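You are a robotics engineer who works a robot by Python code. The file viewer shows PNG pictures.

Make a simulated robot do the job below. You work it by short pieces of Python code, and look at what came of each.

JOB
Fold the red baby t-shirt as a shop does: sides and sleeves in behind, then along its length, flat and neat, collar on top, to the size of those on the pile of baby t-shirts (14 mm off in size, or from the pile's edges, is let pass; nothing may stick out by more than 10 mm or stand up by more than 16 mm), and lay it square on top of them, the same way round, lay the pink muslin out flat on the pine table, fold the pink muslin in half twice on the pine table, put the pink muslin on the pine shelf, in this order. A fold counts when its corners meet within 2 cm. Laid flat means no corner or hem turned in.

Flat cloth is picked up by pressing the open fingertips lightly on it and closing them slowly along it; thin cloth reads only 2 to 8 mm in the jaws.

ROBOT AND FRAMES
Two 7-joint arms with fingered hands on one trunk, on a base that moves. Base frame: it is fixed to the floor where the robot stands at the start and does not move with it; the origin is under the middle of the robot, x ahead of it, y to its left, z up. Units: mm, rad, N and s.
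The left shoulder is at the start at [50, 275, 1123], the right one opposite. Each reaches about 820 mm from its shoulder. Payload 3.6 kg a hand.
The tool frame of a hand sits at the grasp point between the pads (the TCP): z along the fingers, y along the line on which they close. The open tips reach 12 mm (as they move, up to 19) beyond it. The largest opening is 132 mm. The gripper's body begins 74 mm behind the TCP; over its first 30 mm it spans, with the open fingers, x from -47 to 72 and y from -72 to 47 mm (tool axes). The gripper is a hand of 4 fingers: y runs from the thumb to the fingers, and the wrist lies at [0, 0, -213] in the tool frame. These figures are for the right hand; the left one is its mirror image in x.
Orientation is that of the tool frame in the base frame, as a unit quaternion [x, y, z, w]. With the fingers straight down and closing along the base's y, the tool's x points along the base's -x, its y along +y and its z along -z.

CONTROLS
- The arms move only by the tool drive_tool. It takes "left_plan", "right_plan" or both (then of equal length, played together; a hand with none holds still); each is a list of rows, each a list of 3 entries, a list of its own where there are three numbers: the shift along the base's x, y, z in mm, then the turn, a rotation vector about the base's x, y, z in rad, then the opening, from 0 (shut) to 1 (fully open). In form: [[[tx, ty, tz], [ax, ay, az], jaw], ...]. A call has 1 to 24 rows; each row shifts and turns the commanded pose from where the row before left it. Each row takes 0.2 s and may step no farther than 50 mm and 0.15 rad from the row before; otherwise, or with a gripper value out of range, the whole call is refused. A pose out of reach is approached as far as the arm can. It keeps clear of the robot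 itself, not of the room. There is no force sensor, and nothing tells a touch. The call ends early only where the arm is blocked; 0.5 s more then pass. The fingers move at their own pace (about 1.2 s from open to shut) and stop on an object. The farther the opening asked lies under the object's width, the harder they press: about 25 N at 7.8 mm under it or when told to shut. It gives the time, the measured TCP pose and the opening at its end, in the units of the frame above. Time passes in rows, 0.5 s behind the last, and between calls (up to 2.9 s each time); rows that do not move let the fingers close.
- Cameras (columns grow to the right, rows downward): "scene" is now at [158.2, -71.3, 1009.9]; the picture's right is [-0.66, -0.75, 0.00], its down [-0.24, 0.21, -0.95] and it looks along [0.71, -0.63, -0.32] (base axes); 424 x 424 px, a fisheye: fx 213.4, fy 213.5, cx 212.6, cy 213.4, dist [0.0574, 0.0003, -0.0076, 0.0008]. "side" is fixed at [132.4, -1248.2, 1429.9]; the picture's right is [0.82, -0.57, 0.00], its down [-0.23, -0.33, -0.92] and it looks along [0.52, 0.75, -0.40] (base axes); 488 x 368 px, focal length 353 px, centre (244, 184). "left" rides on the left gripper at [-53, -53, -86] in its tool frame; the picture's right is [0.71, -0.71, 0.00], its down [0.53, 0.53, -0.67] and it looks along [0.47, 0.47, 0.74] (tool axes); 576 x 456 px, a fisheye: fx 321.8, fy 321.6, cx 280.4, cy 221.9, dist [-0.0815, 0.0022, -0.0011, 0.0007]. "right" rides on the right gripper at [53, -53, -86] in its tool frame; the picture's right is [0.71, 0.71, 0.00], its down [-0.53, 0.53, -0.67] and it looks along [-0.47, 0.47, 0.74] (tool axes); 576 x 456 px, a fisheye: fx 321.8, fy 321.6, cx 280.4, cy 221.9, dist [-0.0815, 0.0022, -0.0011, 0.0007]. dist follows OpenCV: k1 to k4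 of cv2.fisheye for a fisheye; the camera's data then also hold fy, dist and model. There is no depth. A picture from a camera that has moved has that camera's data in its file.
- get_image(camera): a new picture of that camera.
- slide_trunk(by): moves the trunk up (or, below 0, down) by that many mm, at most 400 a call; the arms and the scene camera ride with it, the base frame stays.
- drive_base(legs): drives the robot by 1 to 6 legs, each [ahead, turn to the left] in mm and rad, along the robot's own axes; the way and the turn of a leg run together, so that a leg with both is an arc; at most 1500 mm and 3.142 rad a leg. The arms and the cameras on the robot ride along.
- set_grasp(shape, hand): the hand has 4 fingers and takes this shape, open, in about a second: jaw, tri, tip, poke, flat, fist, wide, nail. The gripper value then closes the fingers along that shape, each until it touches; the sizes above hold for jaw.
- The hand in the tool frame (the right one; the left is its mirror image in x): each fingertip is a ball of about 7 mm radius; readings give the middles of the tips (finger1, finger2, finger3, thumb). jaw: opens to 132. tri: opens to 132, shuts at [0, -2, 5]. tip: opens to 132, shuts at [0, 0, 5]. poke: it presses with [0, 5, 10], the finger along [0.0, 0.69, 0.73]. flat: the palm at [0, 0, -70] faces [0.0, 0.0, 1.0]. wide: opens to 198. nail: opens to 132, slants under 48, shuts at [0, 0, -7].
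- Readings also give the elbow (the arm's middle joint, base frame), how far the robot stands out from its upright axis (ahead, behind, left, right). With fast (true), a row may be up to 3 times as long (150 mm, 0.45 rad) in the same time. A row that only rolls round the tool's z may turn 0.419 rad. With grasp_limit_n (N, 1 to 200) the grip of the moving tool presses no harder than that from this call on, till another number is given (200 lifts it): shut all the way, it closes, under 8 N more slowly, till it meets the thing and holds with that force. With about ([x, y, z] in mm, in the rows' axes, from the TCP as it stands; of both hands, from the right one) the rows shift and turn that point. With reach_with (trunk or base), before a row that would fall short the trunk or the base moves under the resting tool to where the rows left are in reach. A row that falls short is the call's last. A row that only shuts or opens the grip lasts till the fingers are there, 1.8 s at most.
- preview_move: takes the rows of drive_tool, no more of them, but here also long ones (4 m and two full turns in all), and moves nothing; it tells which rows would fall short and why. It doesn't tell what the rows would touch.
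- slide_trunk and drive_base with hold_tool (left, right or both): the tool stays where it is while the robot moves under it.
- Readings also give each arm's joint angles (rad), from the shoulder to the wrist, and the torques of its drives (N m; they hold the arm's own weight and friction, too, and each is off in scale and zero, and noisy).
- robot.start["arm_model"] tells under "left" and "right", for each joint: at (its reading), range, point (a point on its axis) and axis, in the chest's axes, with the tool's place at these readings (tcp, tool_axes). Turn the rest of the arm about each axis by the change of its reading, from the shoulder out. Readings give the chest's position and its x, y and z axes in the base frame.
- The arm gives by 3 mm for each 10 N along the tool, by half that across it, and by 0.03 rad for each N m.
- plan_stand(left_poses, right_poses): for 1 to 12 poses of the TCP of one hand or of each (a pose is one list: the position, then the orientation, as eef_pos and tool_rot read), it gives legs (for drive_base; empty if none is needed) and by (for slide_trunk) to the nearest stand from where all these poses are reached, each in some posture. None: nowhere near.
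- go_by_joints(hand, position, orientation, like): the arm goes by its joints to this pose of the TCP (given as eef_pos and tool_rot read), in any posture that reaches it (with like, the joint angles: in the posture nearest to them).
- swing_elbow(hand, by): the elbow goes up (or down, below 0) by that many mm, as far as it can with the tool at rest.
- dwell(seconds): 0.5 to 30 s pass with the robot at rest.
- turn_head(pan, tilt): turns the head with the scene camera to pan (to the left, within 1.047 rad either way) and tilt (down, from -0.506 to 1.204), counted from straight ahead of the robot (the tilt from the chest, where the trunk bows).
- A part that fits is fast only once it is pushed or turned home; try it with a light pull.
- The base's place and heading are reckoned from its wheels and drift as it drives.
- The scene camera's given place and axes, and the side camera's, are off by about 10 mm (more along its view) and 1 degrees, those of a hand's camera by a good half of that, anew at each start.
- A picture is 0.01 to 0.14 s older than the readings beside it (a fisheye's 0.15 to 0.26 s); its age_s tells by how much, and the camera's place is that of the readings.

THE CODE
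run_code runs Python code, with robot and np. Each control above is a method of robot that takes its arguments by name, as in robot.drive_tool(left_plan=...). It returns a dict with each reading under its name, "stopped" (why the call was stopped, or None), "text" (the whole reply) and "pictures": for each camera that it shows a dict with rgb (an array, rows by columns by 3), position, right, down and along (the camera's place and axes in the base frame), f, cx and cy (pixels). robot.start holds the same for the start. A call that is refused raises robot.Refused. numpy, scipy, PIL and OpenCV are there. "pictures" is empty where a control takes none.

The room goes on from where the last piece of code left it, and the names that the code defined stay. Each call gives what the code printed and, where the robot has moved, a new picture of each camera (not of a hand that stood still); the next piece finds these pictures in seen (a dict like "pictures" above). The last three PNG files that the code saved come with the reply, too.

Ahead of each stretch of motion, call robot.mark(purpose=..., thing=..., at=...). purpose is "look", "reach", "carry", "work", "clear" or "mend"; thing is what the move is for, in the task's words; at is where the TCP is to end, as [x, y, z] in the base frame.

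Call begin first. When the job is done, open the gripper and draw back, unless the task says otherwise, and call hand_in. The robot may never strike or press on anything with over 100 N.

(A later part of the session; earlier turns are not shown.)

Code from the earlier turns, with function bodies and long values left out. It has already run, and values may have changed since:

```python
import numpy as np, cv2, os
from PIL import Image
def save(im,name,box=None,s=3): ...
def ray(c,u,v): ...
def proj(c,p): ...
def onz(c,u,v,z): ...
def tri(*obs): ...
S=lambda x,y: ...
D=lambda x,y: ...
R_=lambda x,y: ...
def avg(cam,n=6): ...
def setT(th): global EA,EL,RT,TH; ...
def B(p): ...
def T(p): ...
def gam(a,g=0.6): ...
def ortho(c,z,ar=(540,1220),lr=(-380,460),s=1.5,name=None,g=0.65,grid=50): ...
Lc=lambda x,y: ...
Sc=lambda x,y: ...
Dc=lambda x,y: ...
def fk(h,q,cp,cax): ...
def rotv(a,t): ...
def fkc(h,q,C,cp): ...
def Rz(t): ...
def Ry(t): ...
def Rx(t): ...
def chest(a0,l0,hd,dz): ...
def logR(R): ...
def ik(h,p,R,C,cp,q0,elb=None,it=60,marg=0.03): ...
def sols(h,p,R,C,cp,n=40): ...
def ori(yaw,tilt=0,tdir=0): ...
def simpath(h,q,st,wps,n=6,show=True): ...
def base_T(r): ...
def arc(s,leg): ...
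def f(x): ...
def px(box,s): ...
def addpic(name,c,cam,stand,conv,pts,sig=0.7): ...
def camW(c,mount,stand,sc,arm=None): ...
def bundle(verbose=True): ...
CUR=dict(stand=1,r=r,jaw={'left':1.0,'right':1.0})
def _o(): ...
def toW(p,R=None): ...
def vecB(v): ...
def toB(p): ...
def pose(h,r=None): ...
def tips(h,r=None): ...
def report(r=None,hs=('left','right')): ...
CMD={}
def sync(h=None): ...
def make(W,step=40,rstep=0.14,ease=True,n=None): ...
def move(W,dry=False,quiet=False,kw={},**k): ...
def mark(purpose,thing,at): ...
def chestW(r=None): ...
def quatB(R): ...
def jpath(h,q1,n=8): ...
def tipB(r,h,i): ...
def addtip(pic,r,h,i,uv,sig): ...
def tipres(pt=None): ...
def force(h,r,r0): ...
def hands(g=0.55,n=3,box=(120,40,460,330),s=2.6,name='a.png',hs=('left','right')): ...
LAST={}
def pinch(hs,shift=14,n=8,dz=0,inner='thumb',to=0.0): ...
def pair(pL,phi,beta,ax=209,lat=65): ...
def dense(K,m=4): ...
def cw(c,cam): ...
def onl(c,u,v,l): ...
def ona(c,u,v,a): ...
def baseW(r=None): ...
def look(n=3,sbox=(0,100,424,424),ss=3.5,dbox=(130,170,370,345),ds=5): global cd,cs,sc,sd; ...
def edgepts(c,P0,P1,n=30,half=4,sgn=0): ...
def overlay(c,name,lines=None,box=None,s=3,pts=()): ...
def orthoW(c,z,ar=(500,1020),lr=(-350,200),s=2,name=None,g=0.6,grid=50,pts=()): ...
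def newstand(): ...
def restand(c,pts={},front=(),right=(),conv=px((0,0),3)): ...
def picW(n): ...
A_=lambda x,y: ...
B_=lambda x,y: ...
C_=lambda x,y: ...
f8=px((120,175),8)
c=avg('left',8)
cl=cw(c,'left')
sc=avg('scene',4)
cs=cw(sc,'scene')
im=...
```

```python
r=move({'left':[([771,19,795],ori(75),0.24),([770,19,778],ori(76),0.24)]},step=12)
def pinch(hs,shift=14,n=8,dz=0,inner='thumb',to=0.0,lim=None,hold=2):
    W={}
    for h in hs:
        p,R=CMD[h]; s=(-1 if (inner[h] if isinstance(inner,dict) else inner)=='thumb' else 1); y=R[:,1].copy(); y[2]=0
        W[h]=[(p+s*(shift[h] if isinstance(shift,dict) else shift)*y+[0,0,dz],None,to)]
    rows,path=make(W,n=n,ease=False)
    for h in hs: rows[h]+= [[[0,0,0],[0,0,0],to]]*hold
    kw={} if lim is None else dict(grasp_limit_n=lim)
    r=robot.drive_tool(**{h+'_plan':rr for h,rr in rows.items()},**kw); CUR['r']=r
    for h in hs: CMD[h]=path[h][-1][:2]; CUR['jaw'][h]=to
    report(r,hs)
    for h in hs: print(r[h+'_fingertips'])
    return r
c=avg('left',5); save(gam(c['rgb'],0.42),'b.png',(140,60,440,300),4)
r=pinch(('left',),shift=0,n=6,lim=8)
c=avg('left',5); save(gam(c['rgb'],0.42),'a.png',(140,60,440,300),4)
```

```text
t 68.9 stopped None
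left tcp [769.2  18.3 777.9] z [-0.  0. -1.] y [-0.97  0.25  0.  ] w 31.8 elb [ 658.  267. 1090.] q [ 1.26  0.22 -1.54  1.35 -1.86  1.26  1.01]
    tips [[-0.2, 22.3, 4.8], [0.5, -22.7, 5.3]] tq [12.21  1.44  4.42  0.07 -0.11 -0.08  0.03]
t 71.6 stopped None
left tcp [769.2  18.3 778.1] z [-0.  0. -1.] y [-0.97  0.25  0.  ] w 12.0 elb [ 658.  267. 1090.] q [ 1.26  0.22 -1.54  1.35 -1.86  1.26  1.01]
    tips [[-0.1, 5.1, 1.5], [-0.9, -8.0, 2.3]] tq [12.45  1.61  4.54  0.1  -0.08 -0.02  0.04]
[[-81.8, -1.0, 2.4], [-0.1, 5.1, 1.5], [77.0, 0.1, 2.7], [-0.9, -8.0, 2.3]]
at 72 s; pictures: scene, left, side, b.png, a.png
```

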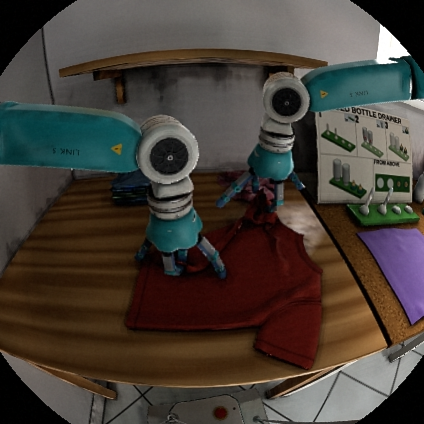

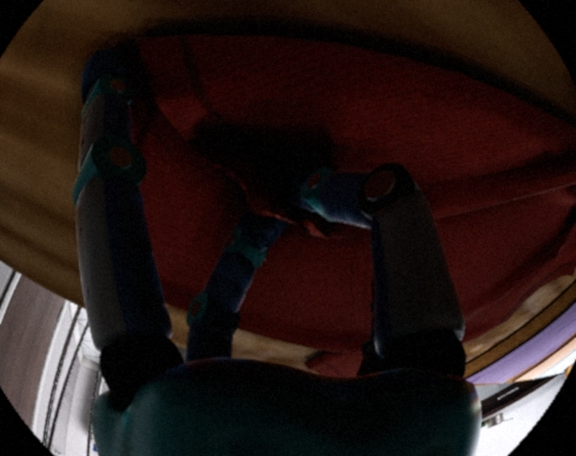

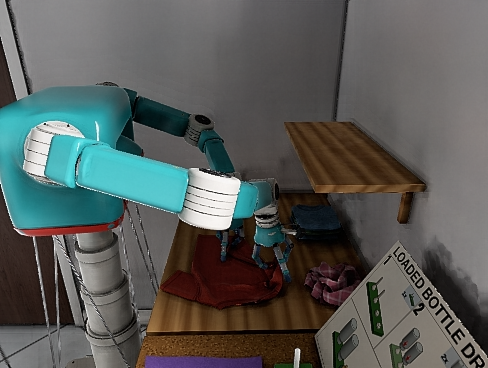

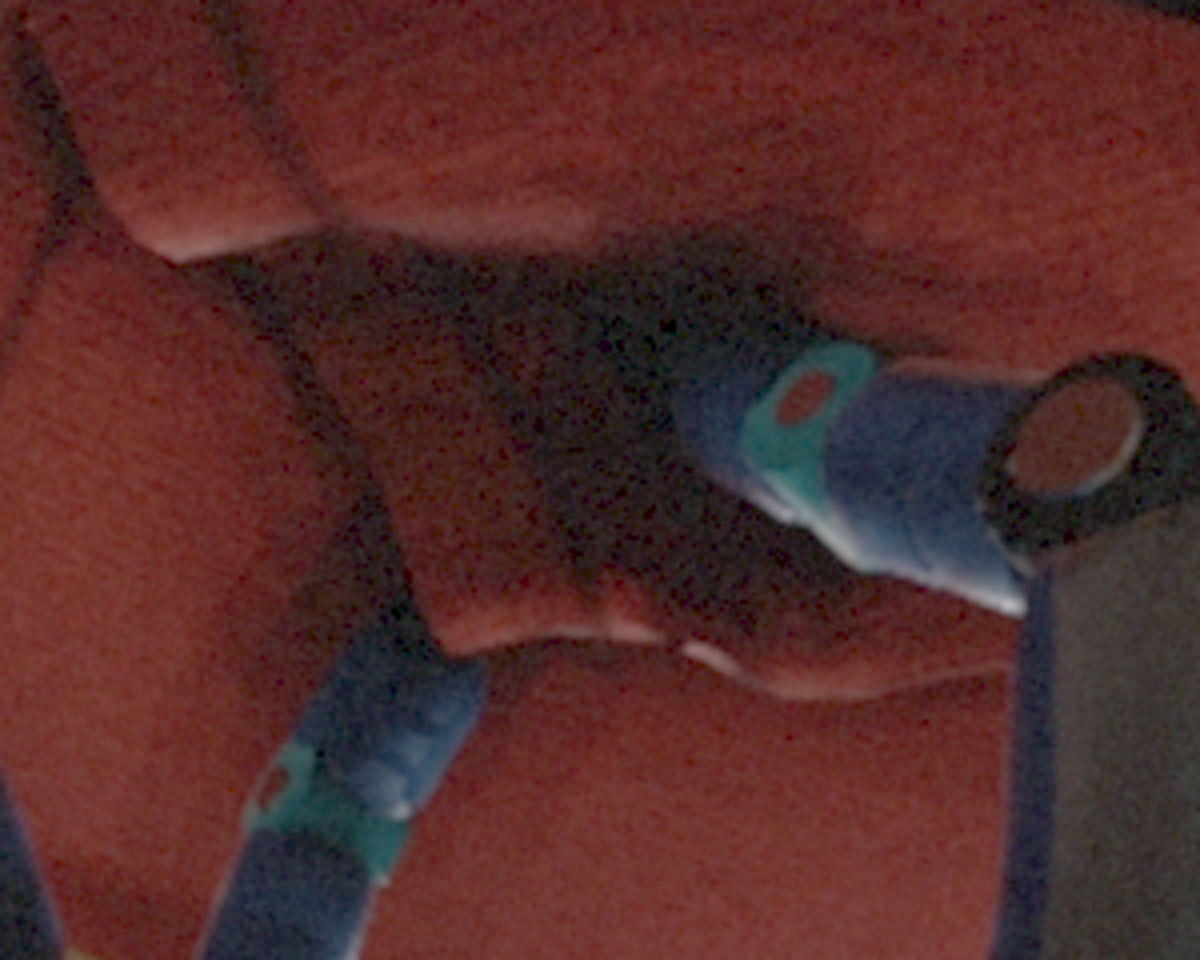

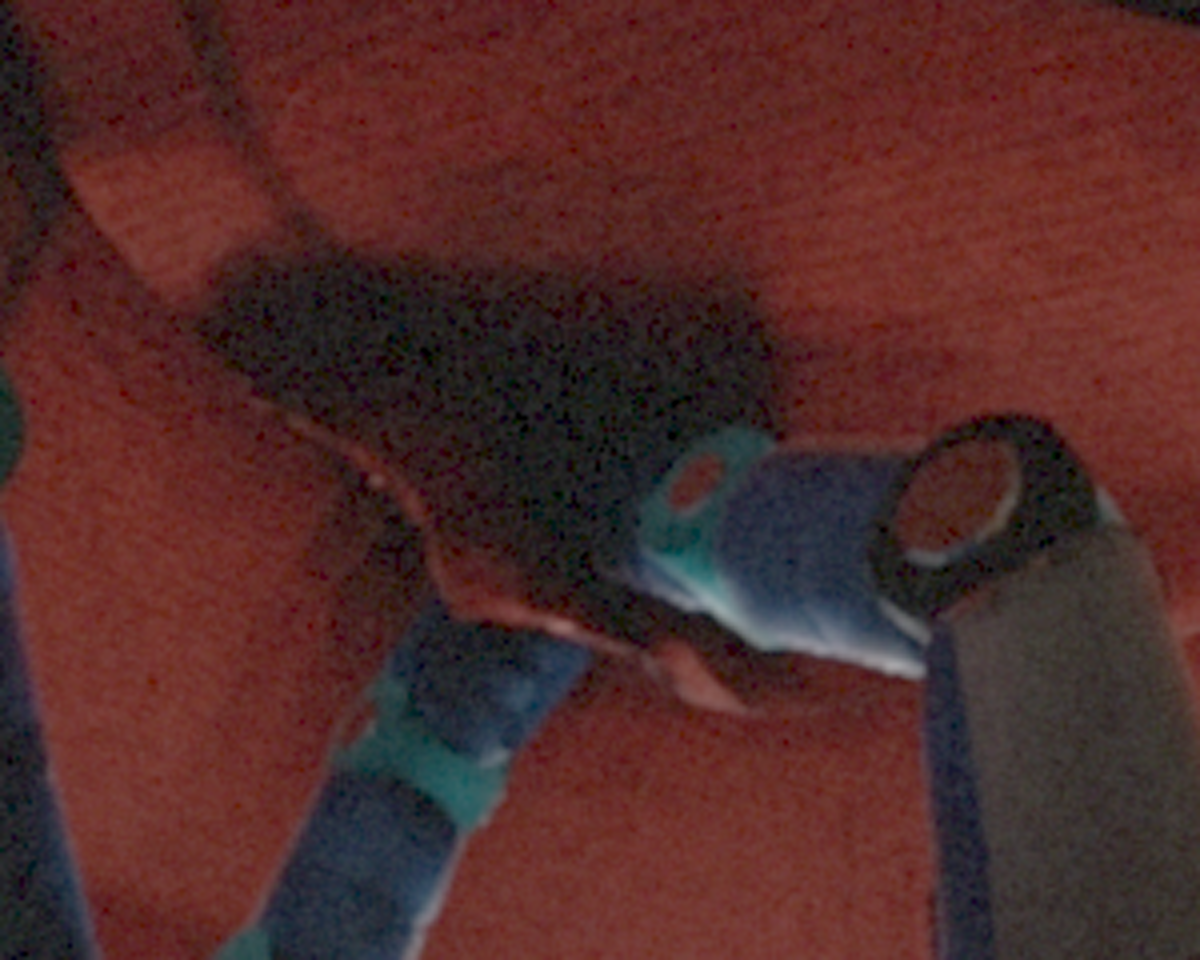

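```python
mark('mend','red baby t-shirt',[892,84,806])
r=move({'left':[([778,26,800],ori(74),None),([830,60,822],ori(55),None),([892,84,806],ori(42),None)]},step=20)
look(); hands(g=0.45,name='c.png',box=(60,0,576,330),s=1.8)
```

```text
t 74.7 stopped None
left tcp [890.9  83.8 806.1] z [ 0.   -0.01 -1.  ] y [-0.67  0.75 -0.01] w 11.7 elb [ 667.  247. 1112.] q [ 1.33  0.17 -1.46  0.81 -1.66  1.25 -0.1 ]
    tips [[-0.2, 5.2, 2.1], [-0.9, -8.0, 2.3]] tq [14.21  3.15  3.27 -0.47 -0.17 -0.18  0.08]
at 75 s; pictures: scene, left, side, a.png, b.png, c.png
```

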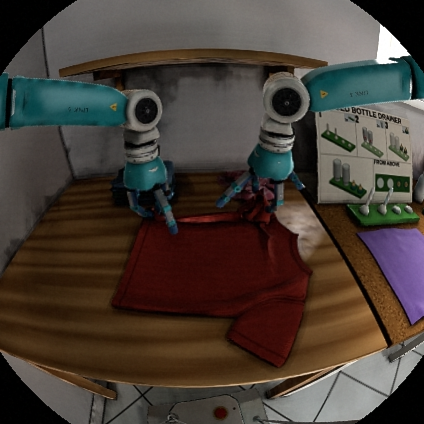

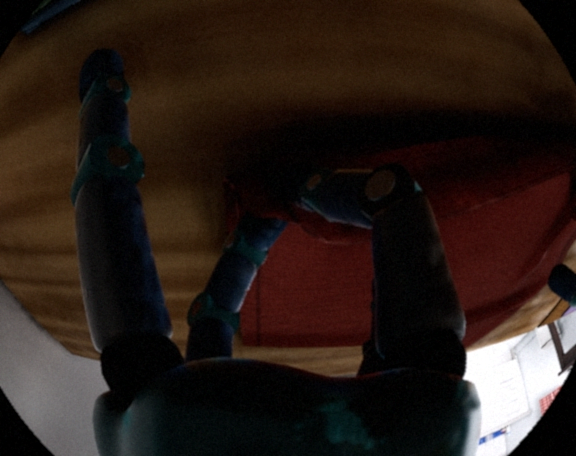

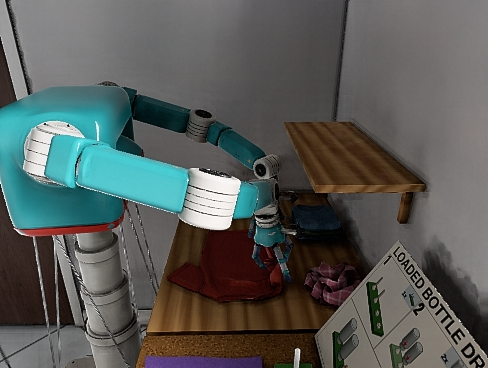

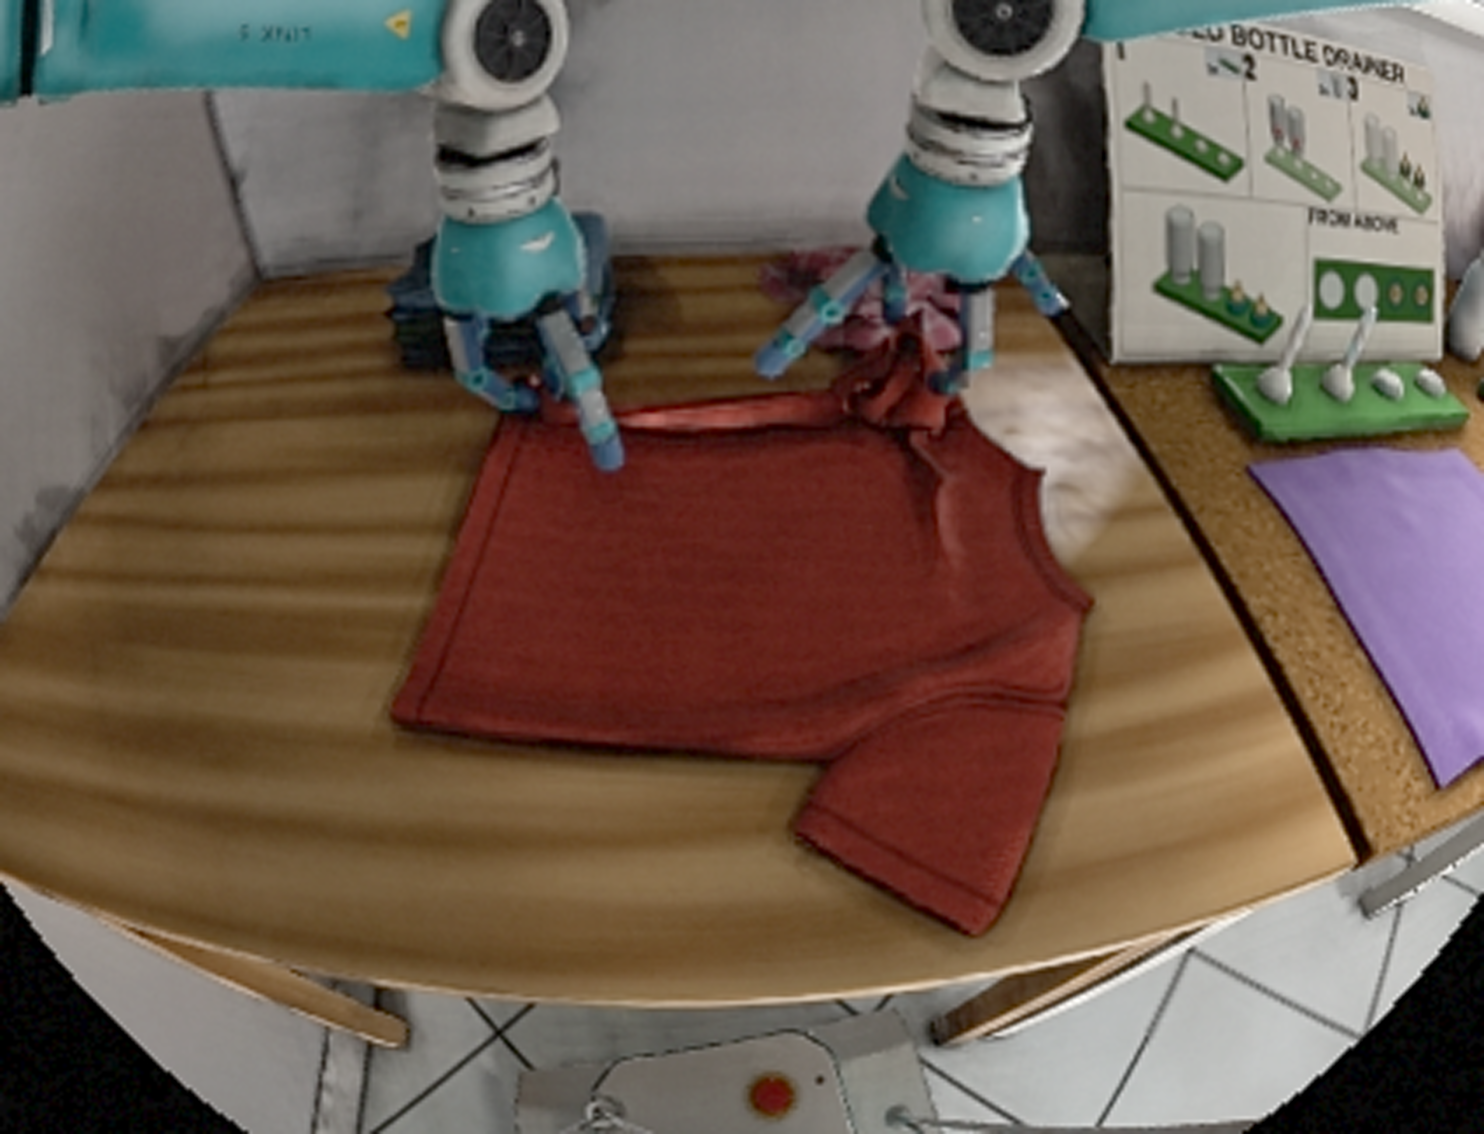

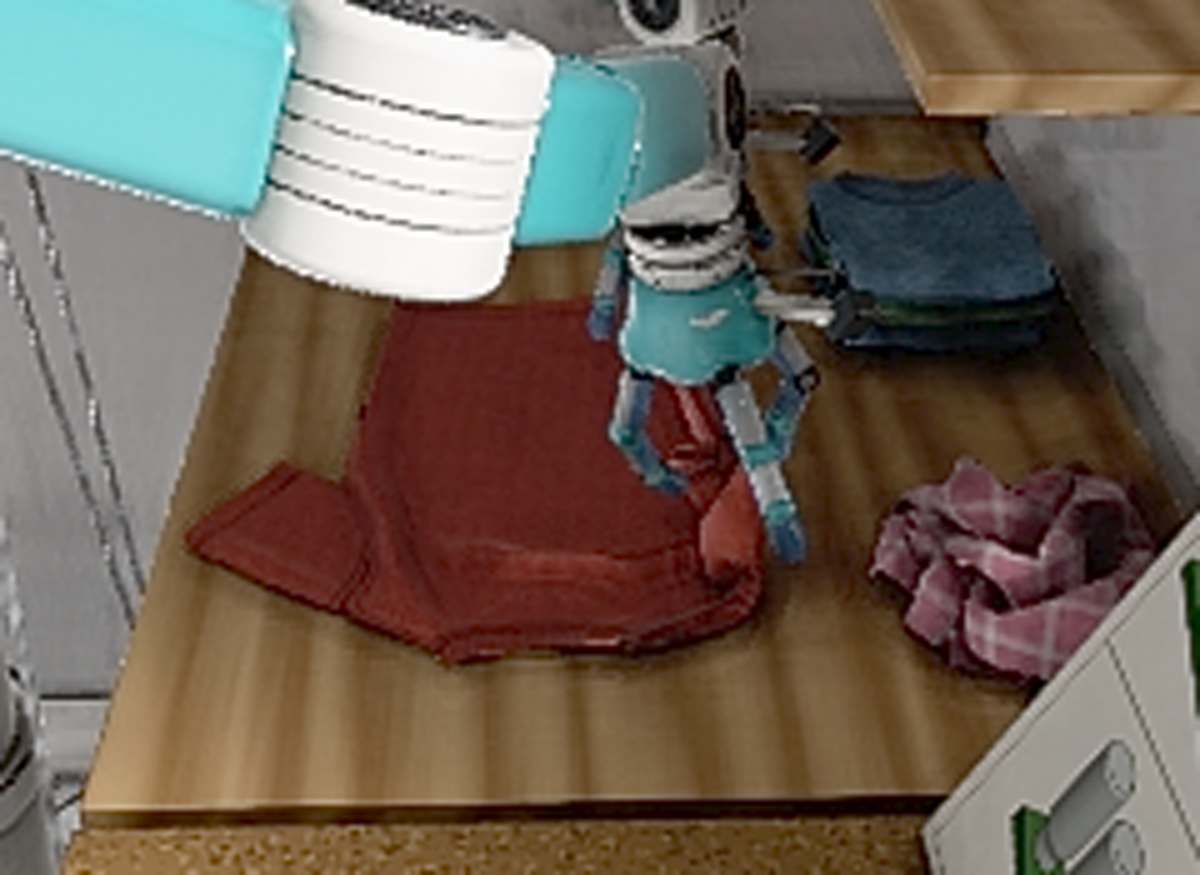

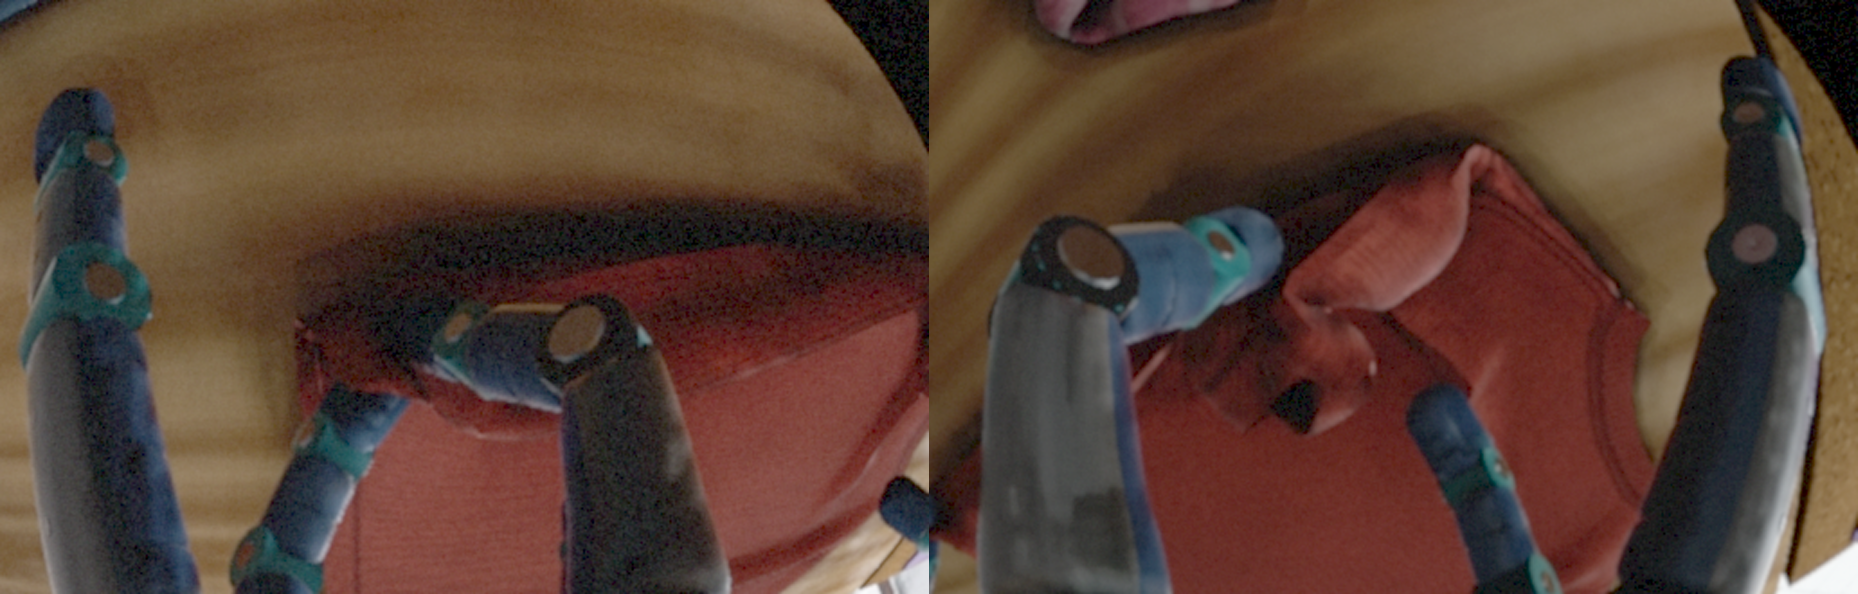

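```python
sc=avg('scene',10); cs=cw(sc,'scene'); save(gam(sc['rgb'],0.45),'a.png',(215,165,315,245),14)
c=avg('right',10); LAST['right']=c; cr=cw(c,'right'); save(gam(c['rgb'],0.4),'b.png',(130,50,430,280),5)
im=np.hstack([orthoW(cs,765,ar=(560,1000),lr=(-300,180),s=2,g=0.5),orthoW(cw(avg('side',2),'side'),765,ar=(560,1000),lr=(-300,180),s=2,g=0.5)]); Image.fromarray(im).save('c.png')
print(tips('right'))
```

```text
[[ 928.57 -243.07  851.28]
 [ 877.94 -157.81  828.11]
 [ 875.13  -58.04  842.44]
 [ 931.95 -143.09  838.37]]
at 75 s; pictures: a.png, b.png, c.png
```

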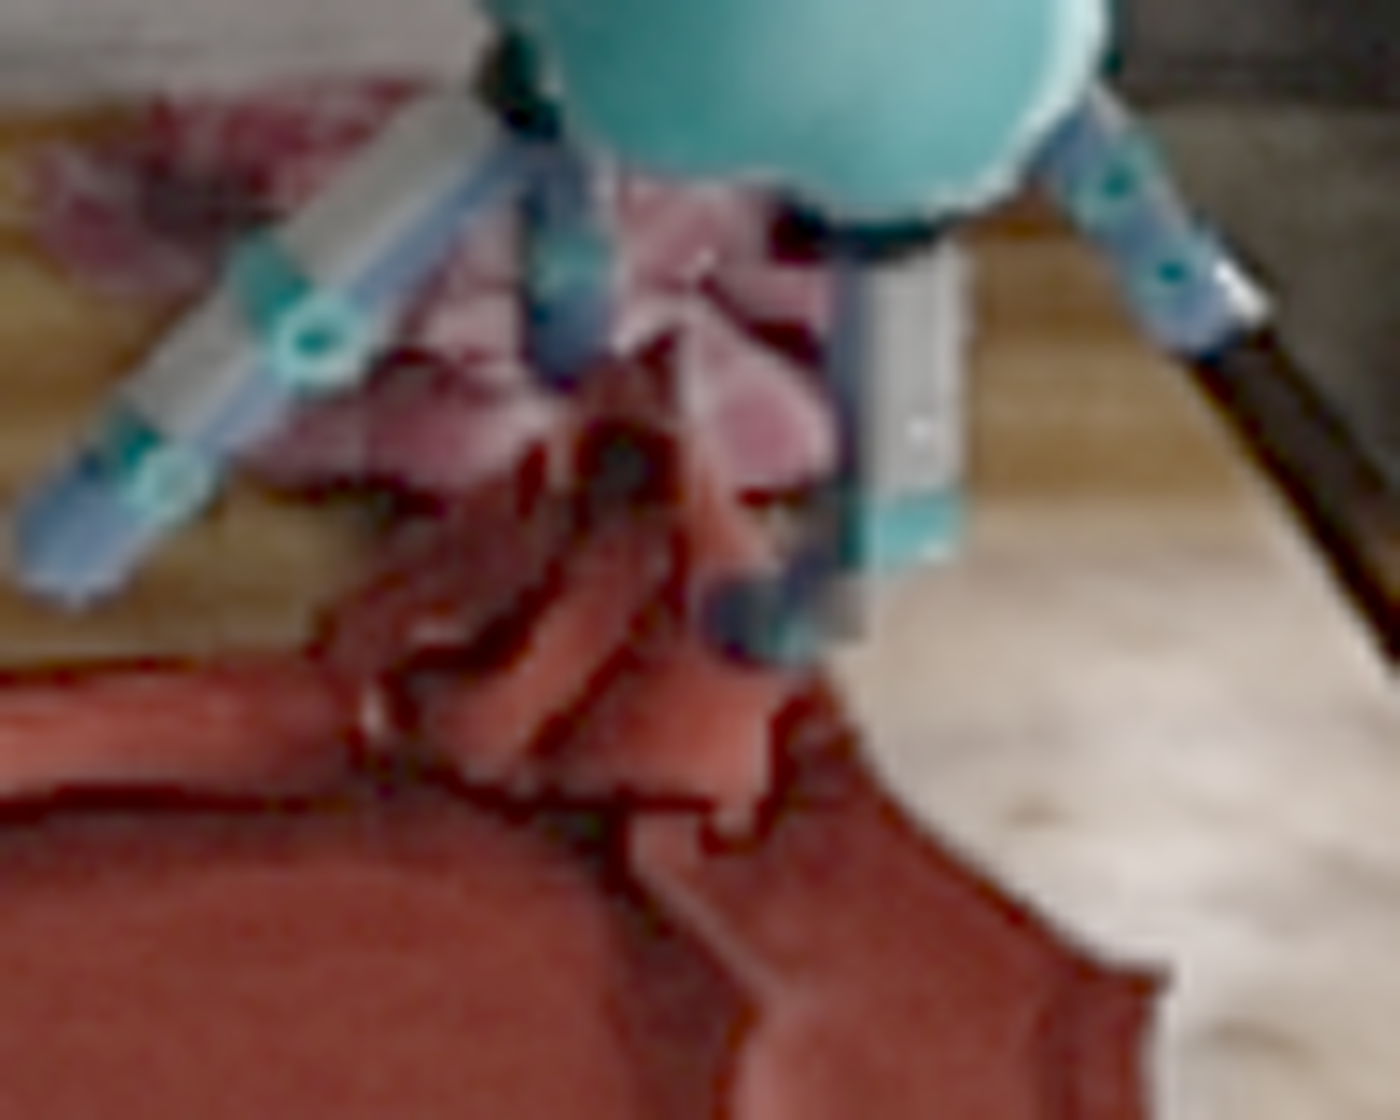

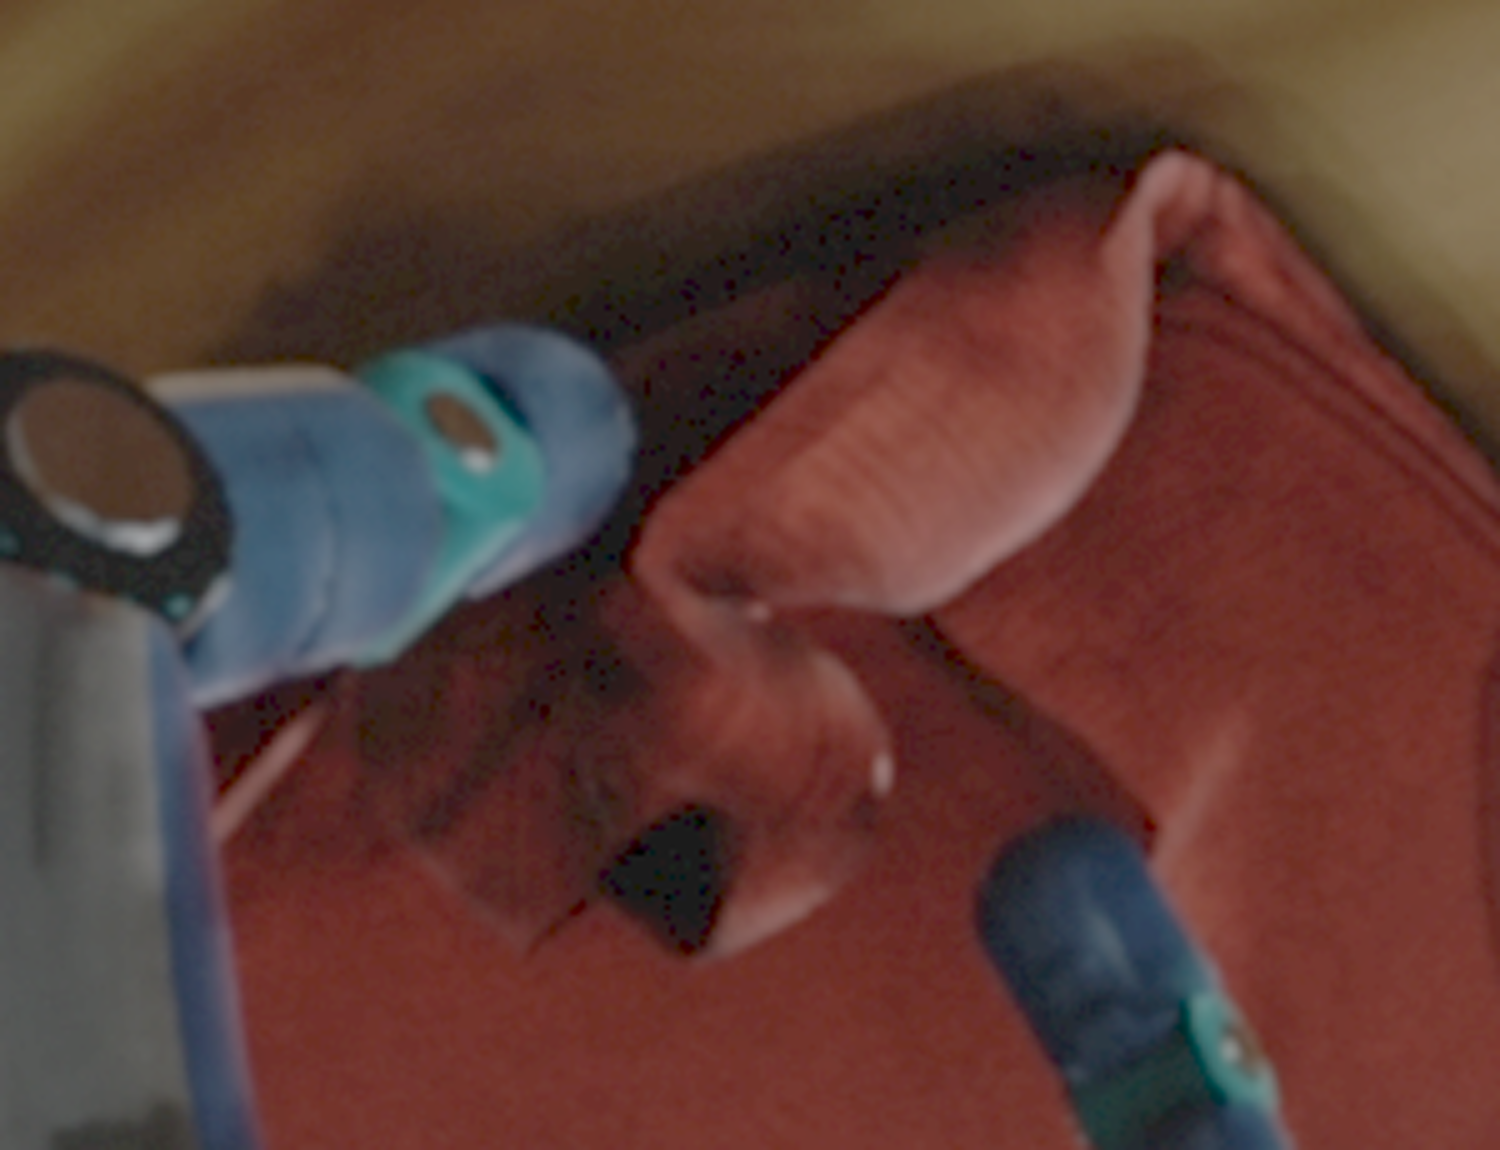

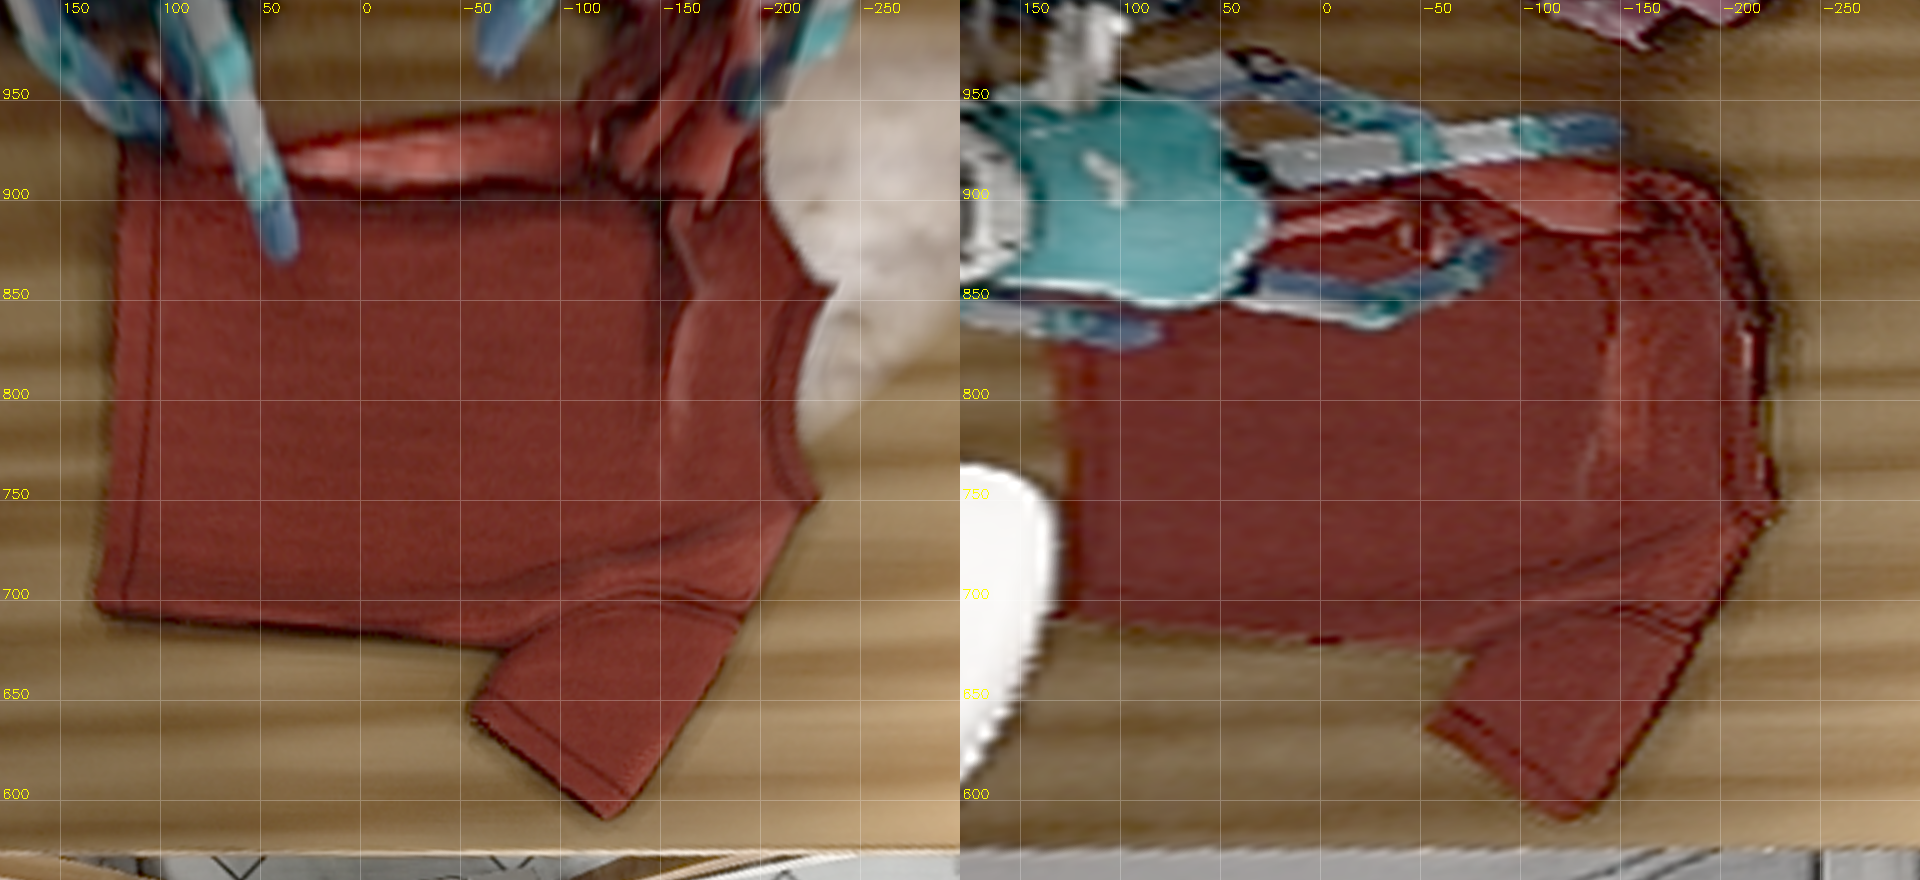

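```python
rA=cr; rAimg=LAST['right']; csA=cs
mark('mend','red baby t-shirt',[880,-150,872])
r=move({'right':[([905,-150,842],None,0.6),([885,-152,872],ori(106,5),0.6)]},step=12)
c=avg('right',10); LAST['right']=c; rB=cw(c,'right'); save(gam(c['rgb'],0.4),'b.png',(130,0,430,230),5)
sc=avg('scene',10); cs=cw(sc,'scene'); save(gam(sc['rgb'],0.45),'a.png',(215,165,315,245),14)
sd=avg('side',3); cd=cw(sd,'side'); save(gam(sd['rgb'],0.5),'c.png',(235,235,315,310),14)
```

```text
t 76.9 stopped None
right tcp [ 883.2 -152.2  872.5] z [ 0.09  0.   -1.  ] y [-0.96 -0.28 -0.09] w 78.3 elb [ 753. -406. 1174.] q [ 1.32  0.83 -1.49  1.66 -1.76  1.24  1.01]
    tips [[-0.2, 46.2, 4.7], [0.4, -45.9, 4.9]] tq [13.26  3.73  6.39  0.06 -0.09  0.    0.02]
at 77 s; pictures: scene, right, side, b.png, a.png, c.png
```

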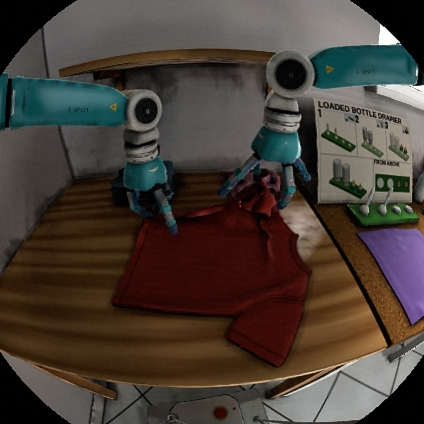

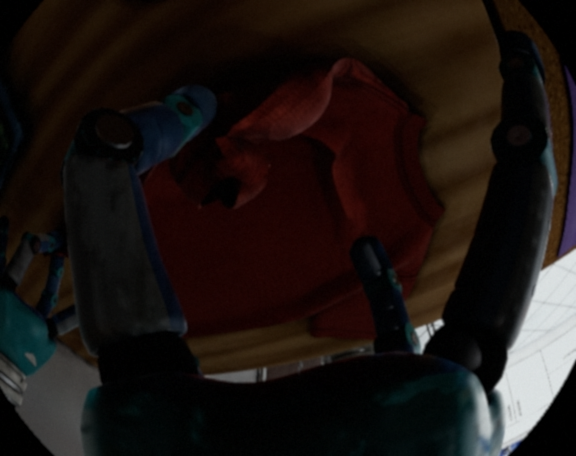

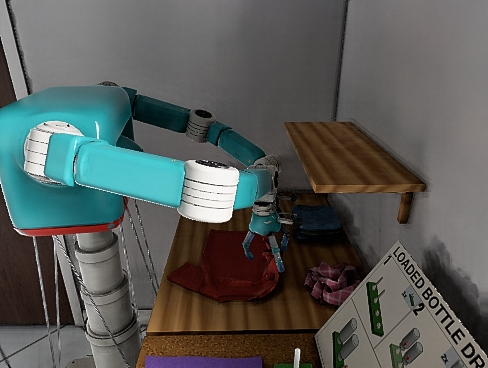

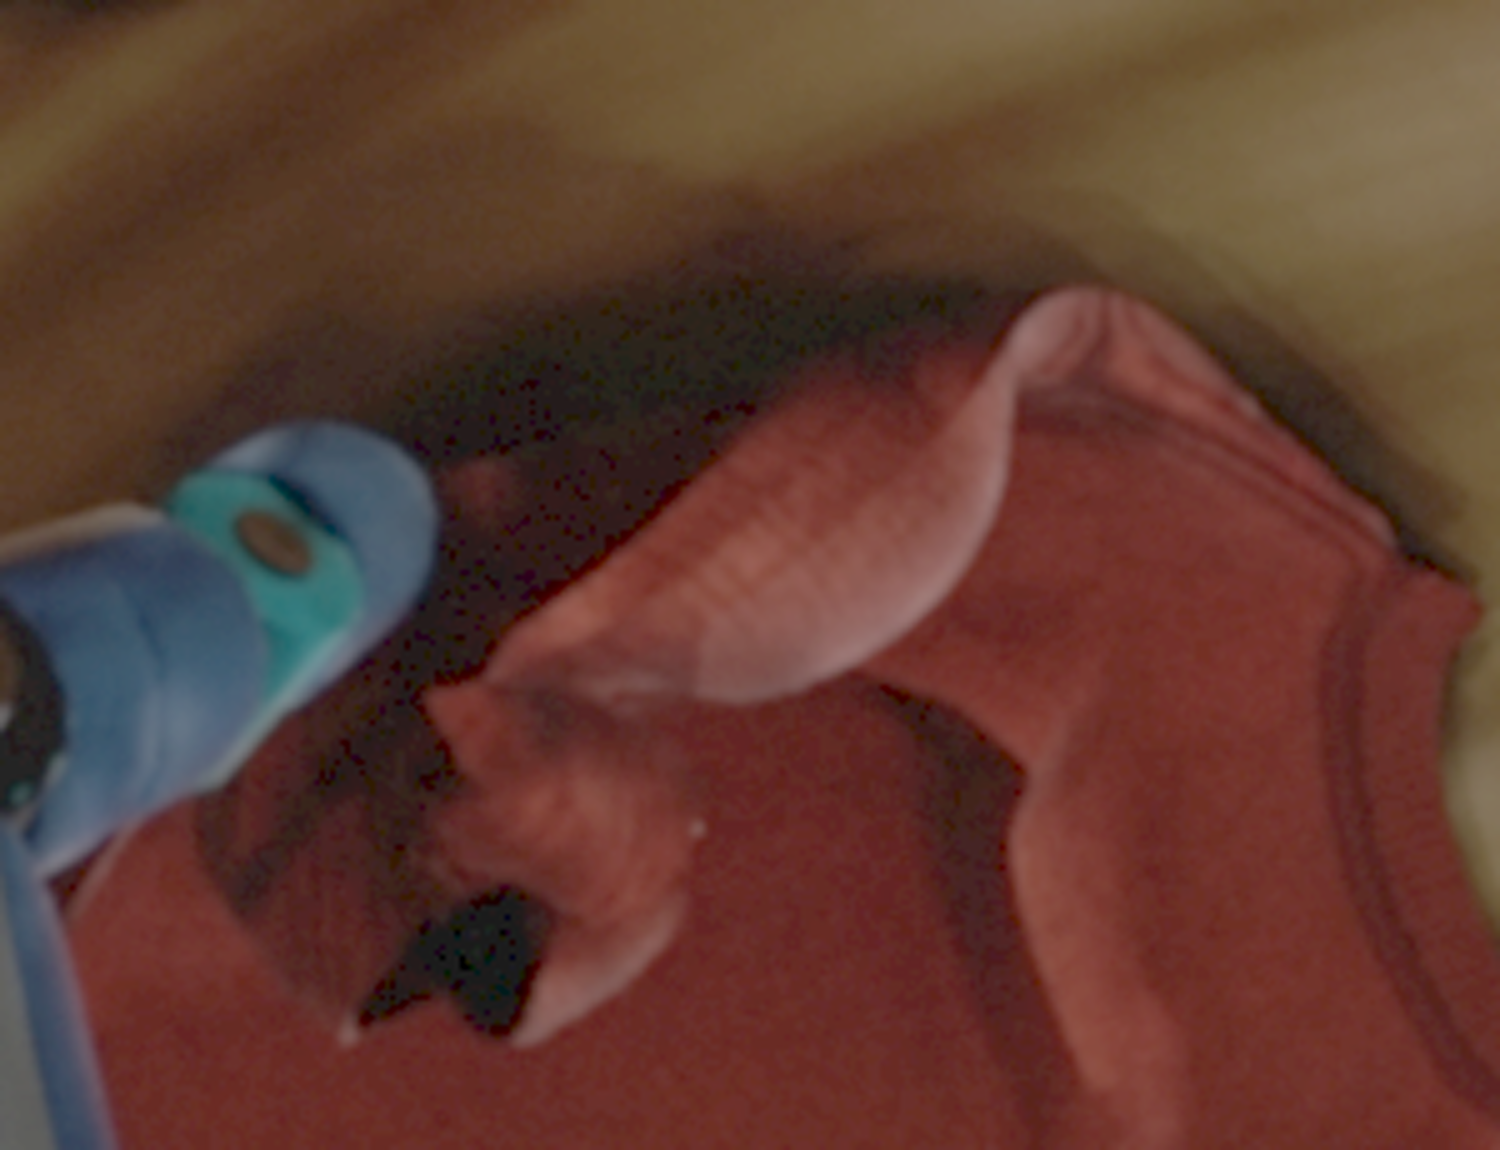

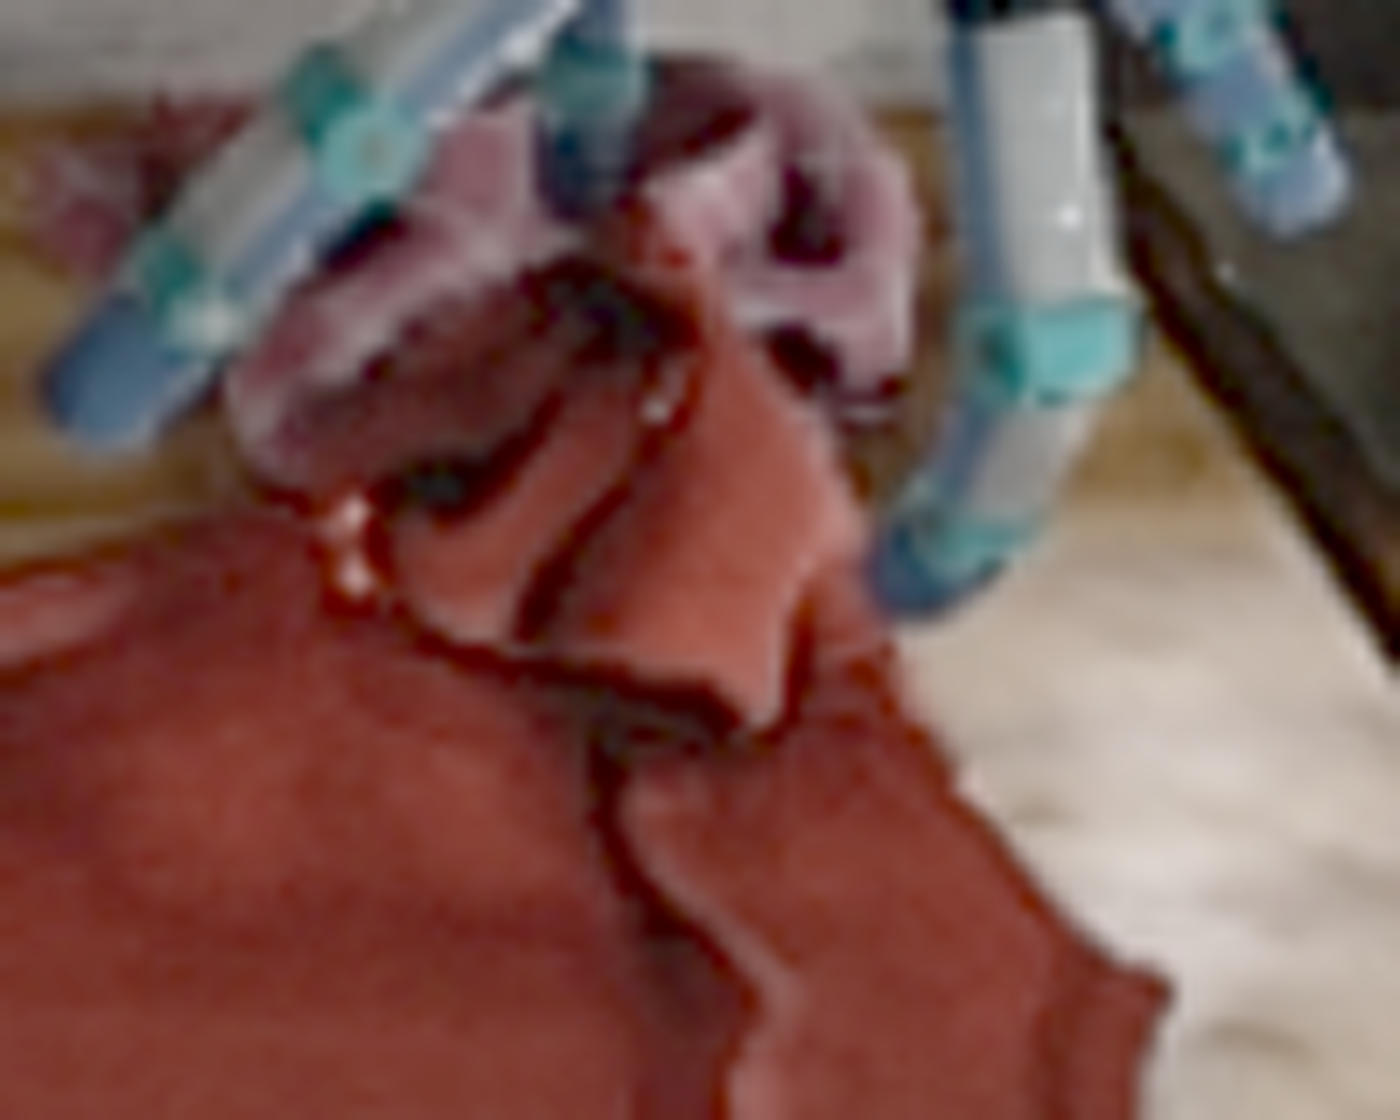

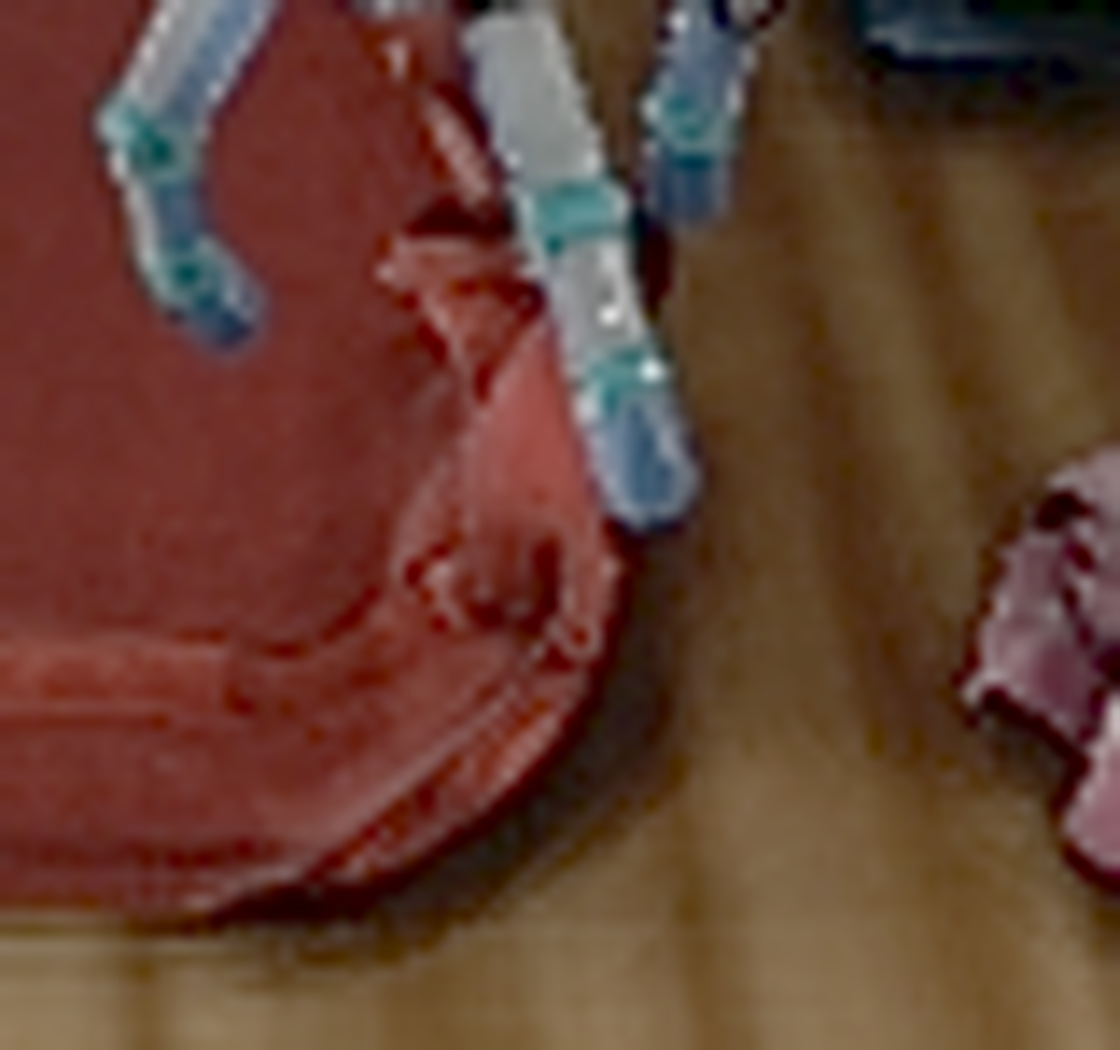

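```python
mark('mend','red baby t-shirt',[872,88,780])
W={'left':[([888,86,803],ori(38),None),([882,87,798],ori(34),None),([876,88,791],ori(30),None),([872,88,784],ori(28),None)],
   'right':[([850,-140,872],ori(104),0.45),([810,-135,858],ori(102),0.35),([780,-131,832],ori(102),0.3),([766,-129,806],ori(102),0.3)]}
r=move(W,step=20); look(sbox=(80,140,360,380),ss=5); hands(g=0.42,name='c.png',box=(60,0,500,330),s=2.1)
```

```text
t 79.3 stopped None
left tcp [871.6  87.9 783.8] z [-0.  0. -1.] y [-0.47  0.88  0.  ] w 11.7 elb [ 664.  262. 1102.] q [ 1.3   0.21 -1.5   0.91 -1.69  1.22 -0.27]
    tips [[-0.2, 5.2, 2.1], [-0.9, -8.0, 2.3]] tq [14.05  2.24  3.63 -0.7  -0.02 -0.05  0.04]
right tcp [ 763.6 -129.5  805.3] z [ 0.01  0.   -1.  ] y [-0.98 -0.21 -0.01] w 39.6 elb [ 748. -399. 1128.] q [ 1.21  0.76 -1.58  1.91 -1.93  1.22  1.42]
    tips [[-0.4, 27.3, 4.1], [-0.6, -25.9, 6.2]] tq [12.1   3.41  5.78  0.97  0.    0.09 -0.03]
at 79 s; pictures: scene, right, left, side, a.png, b.png, c.png
```

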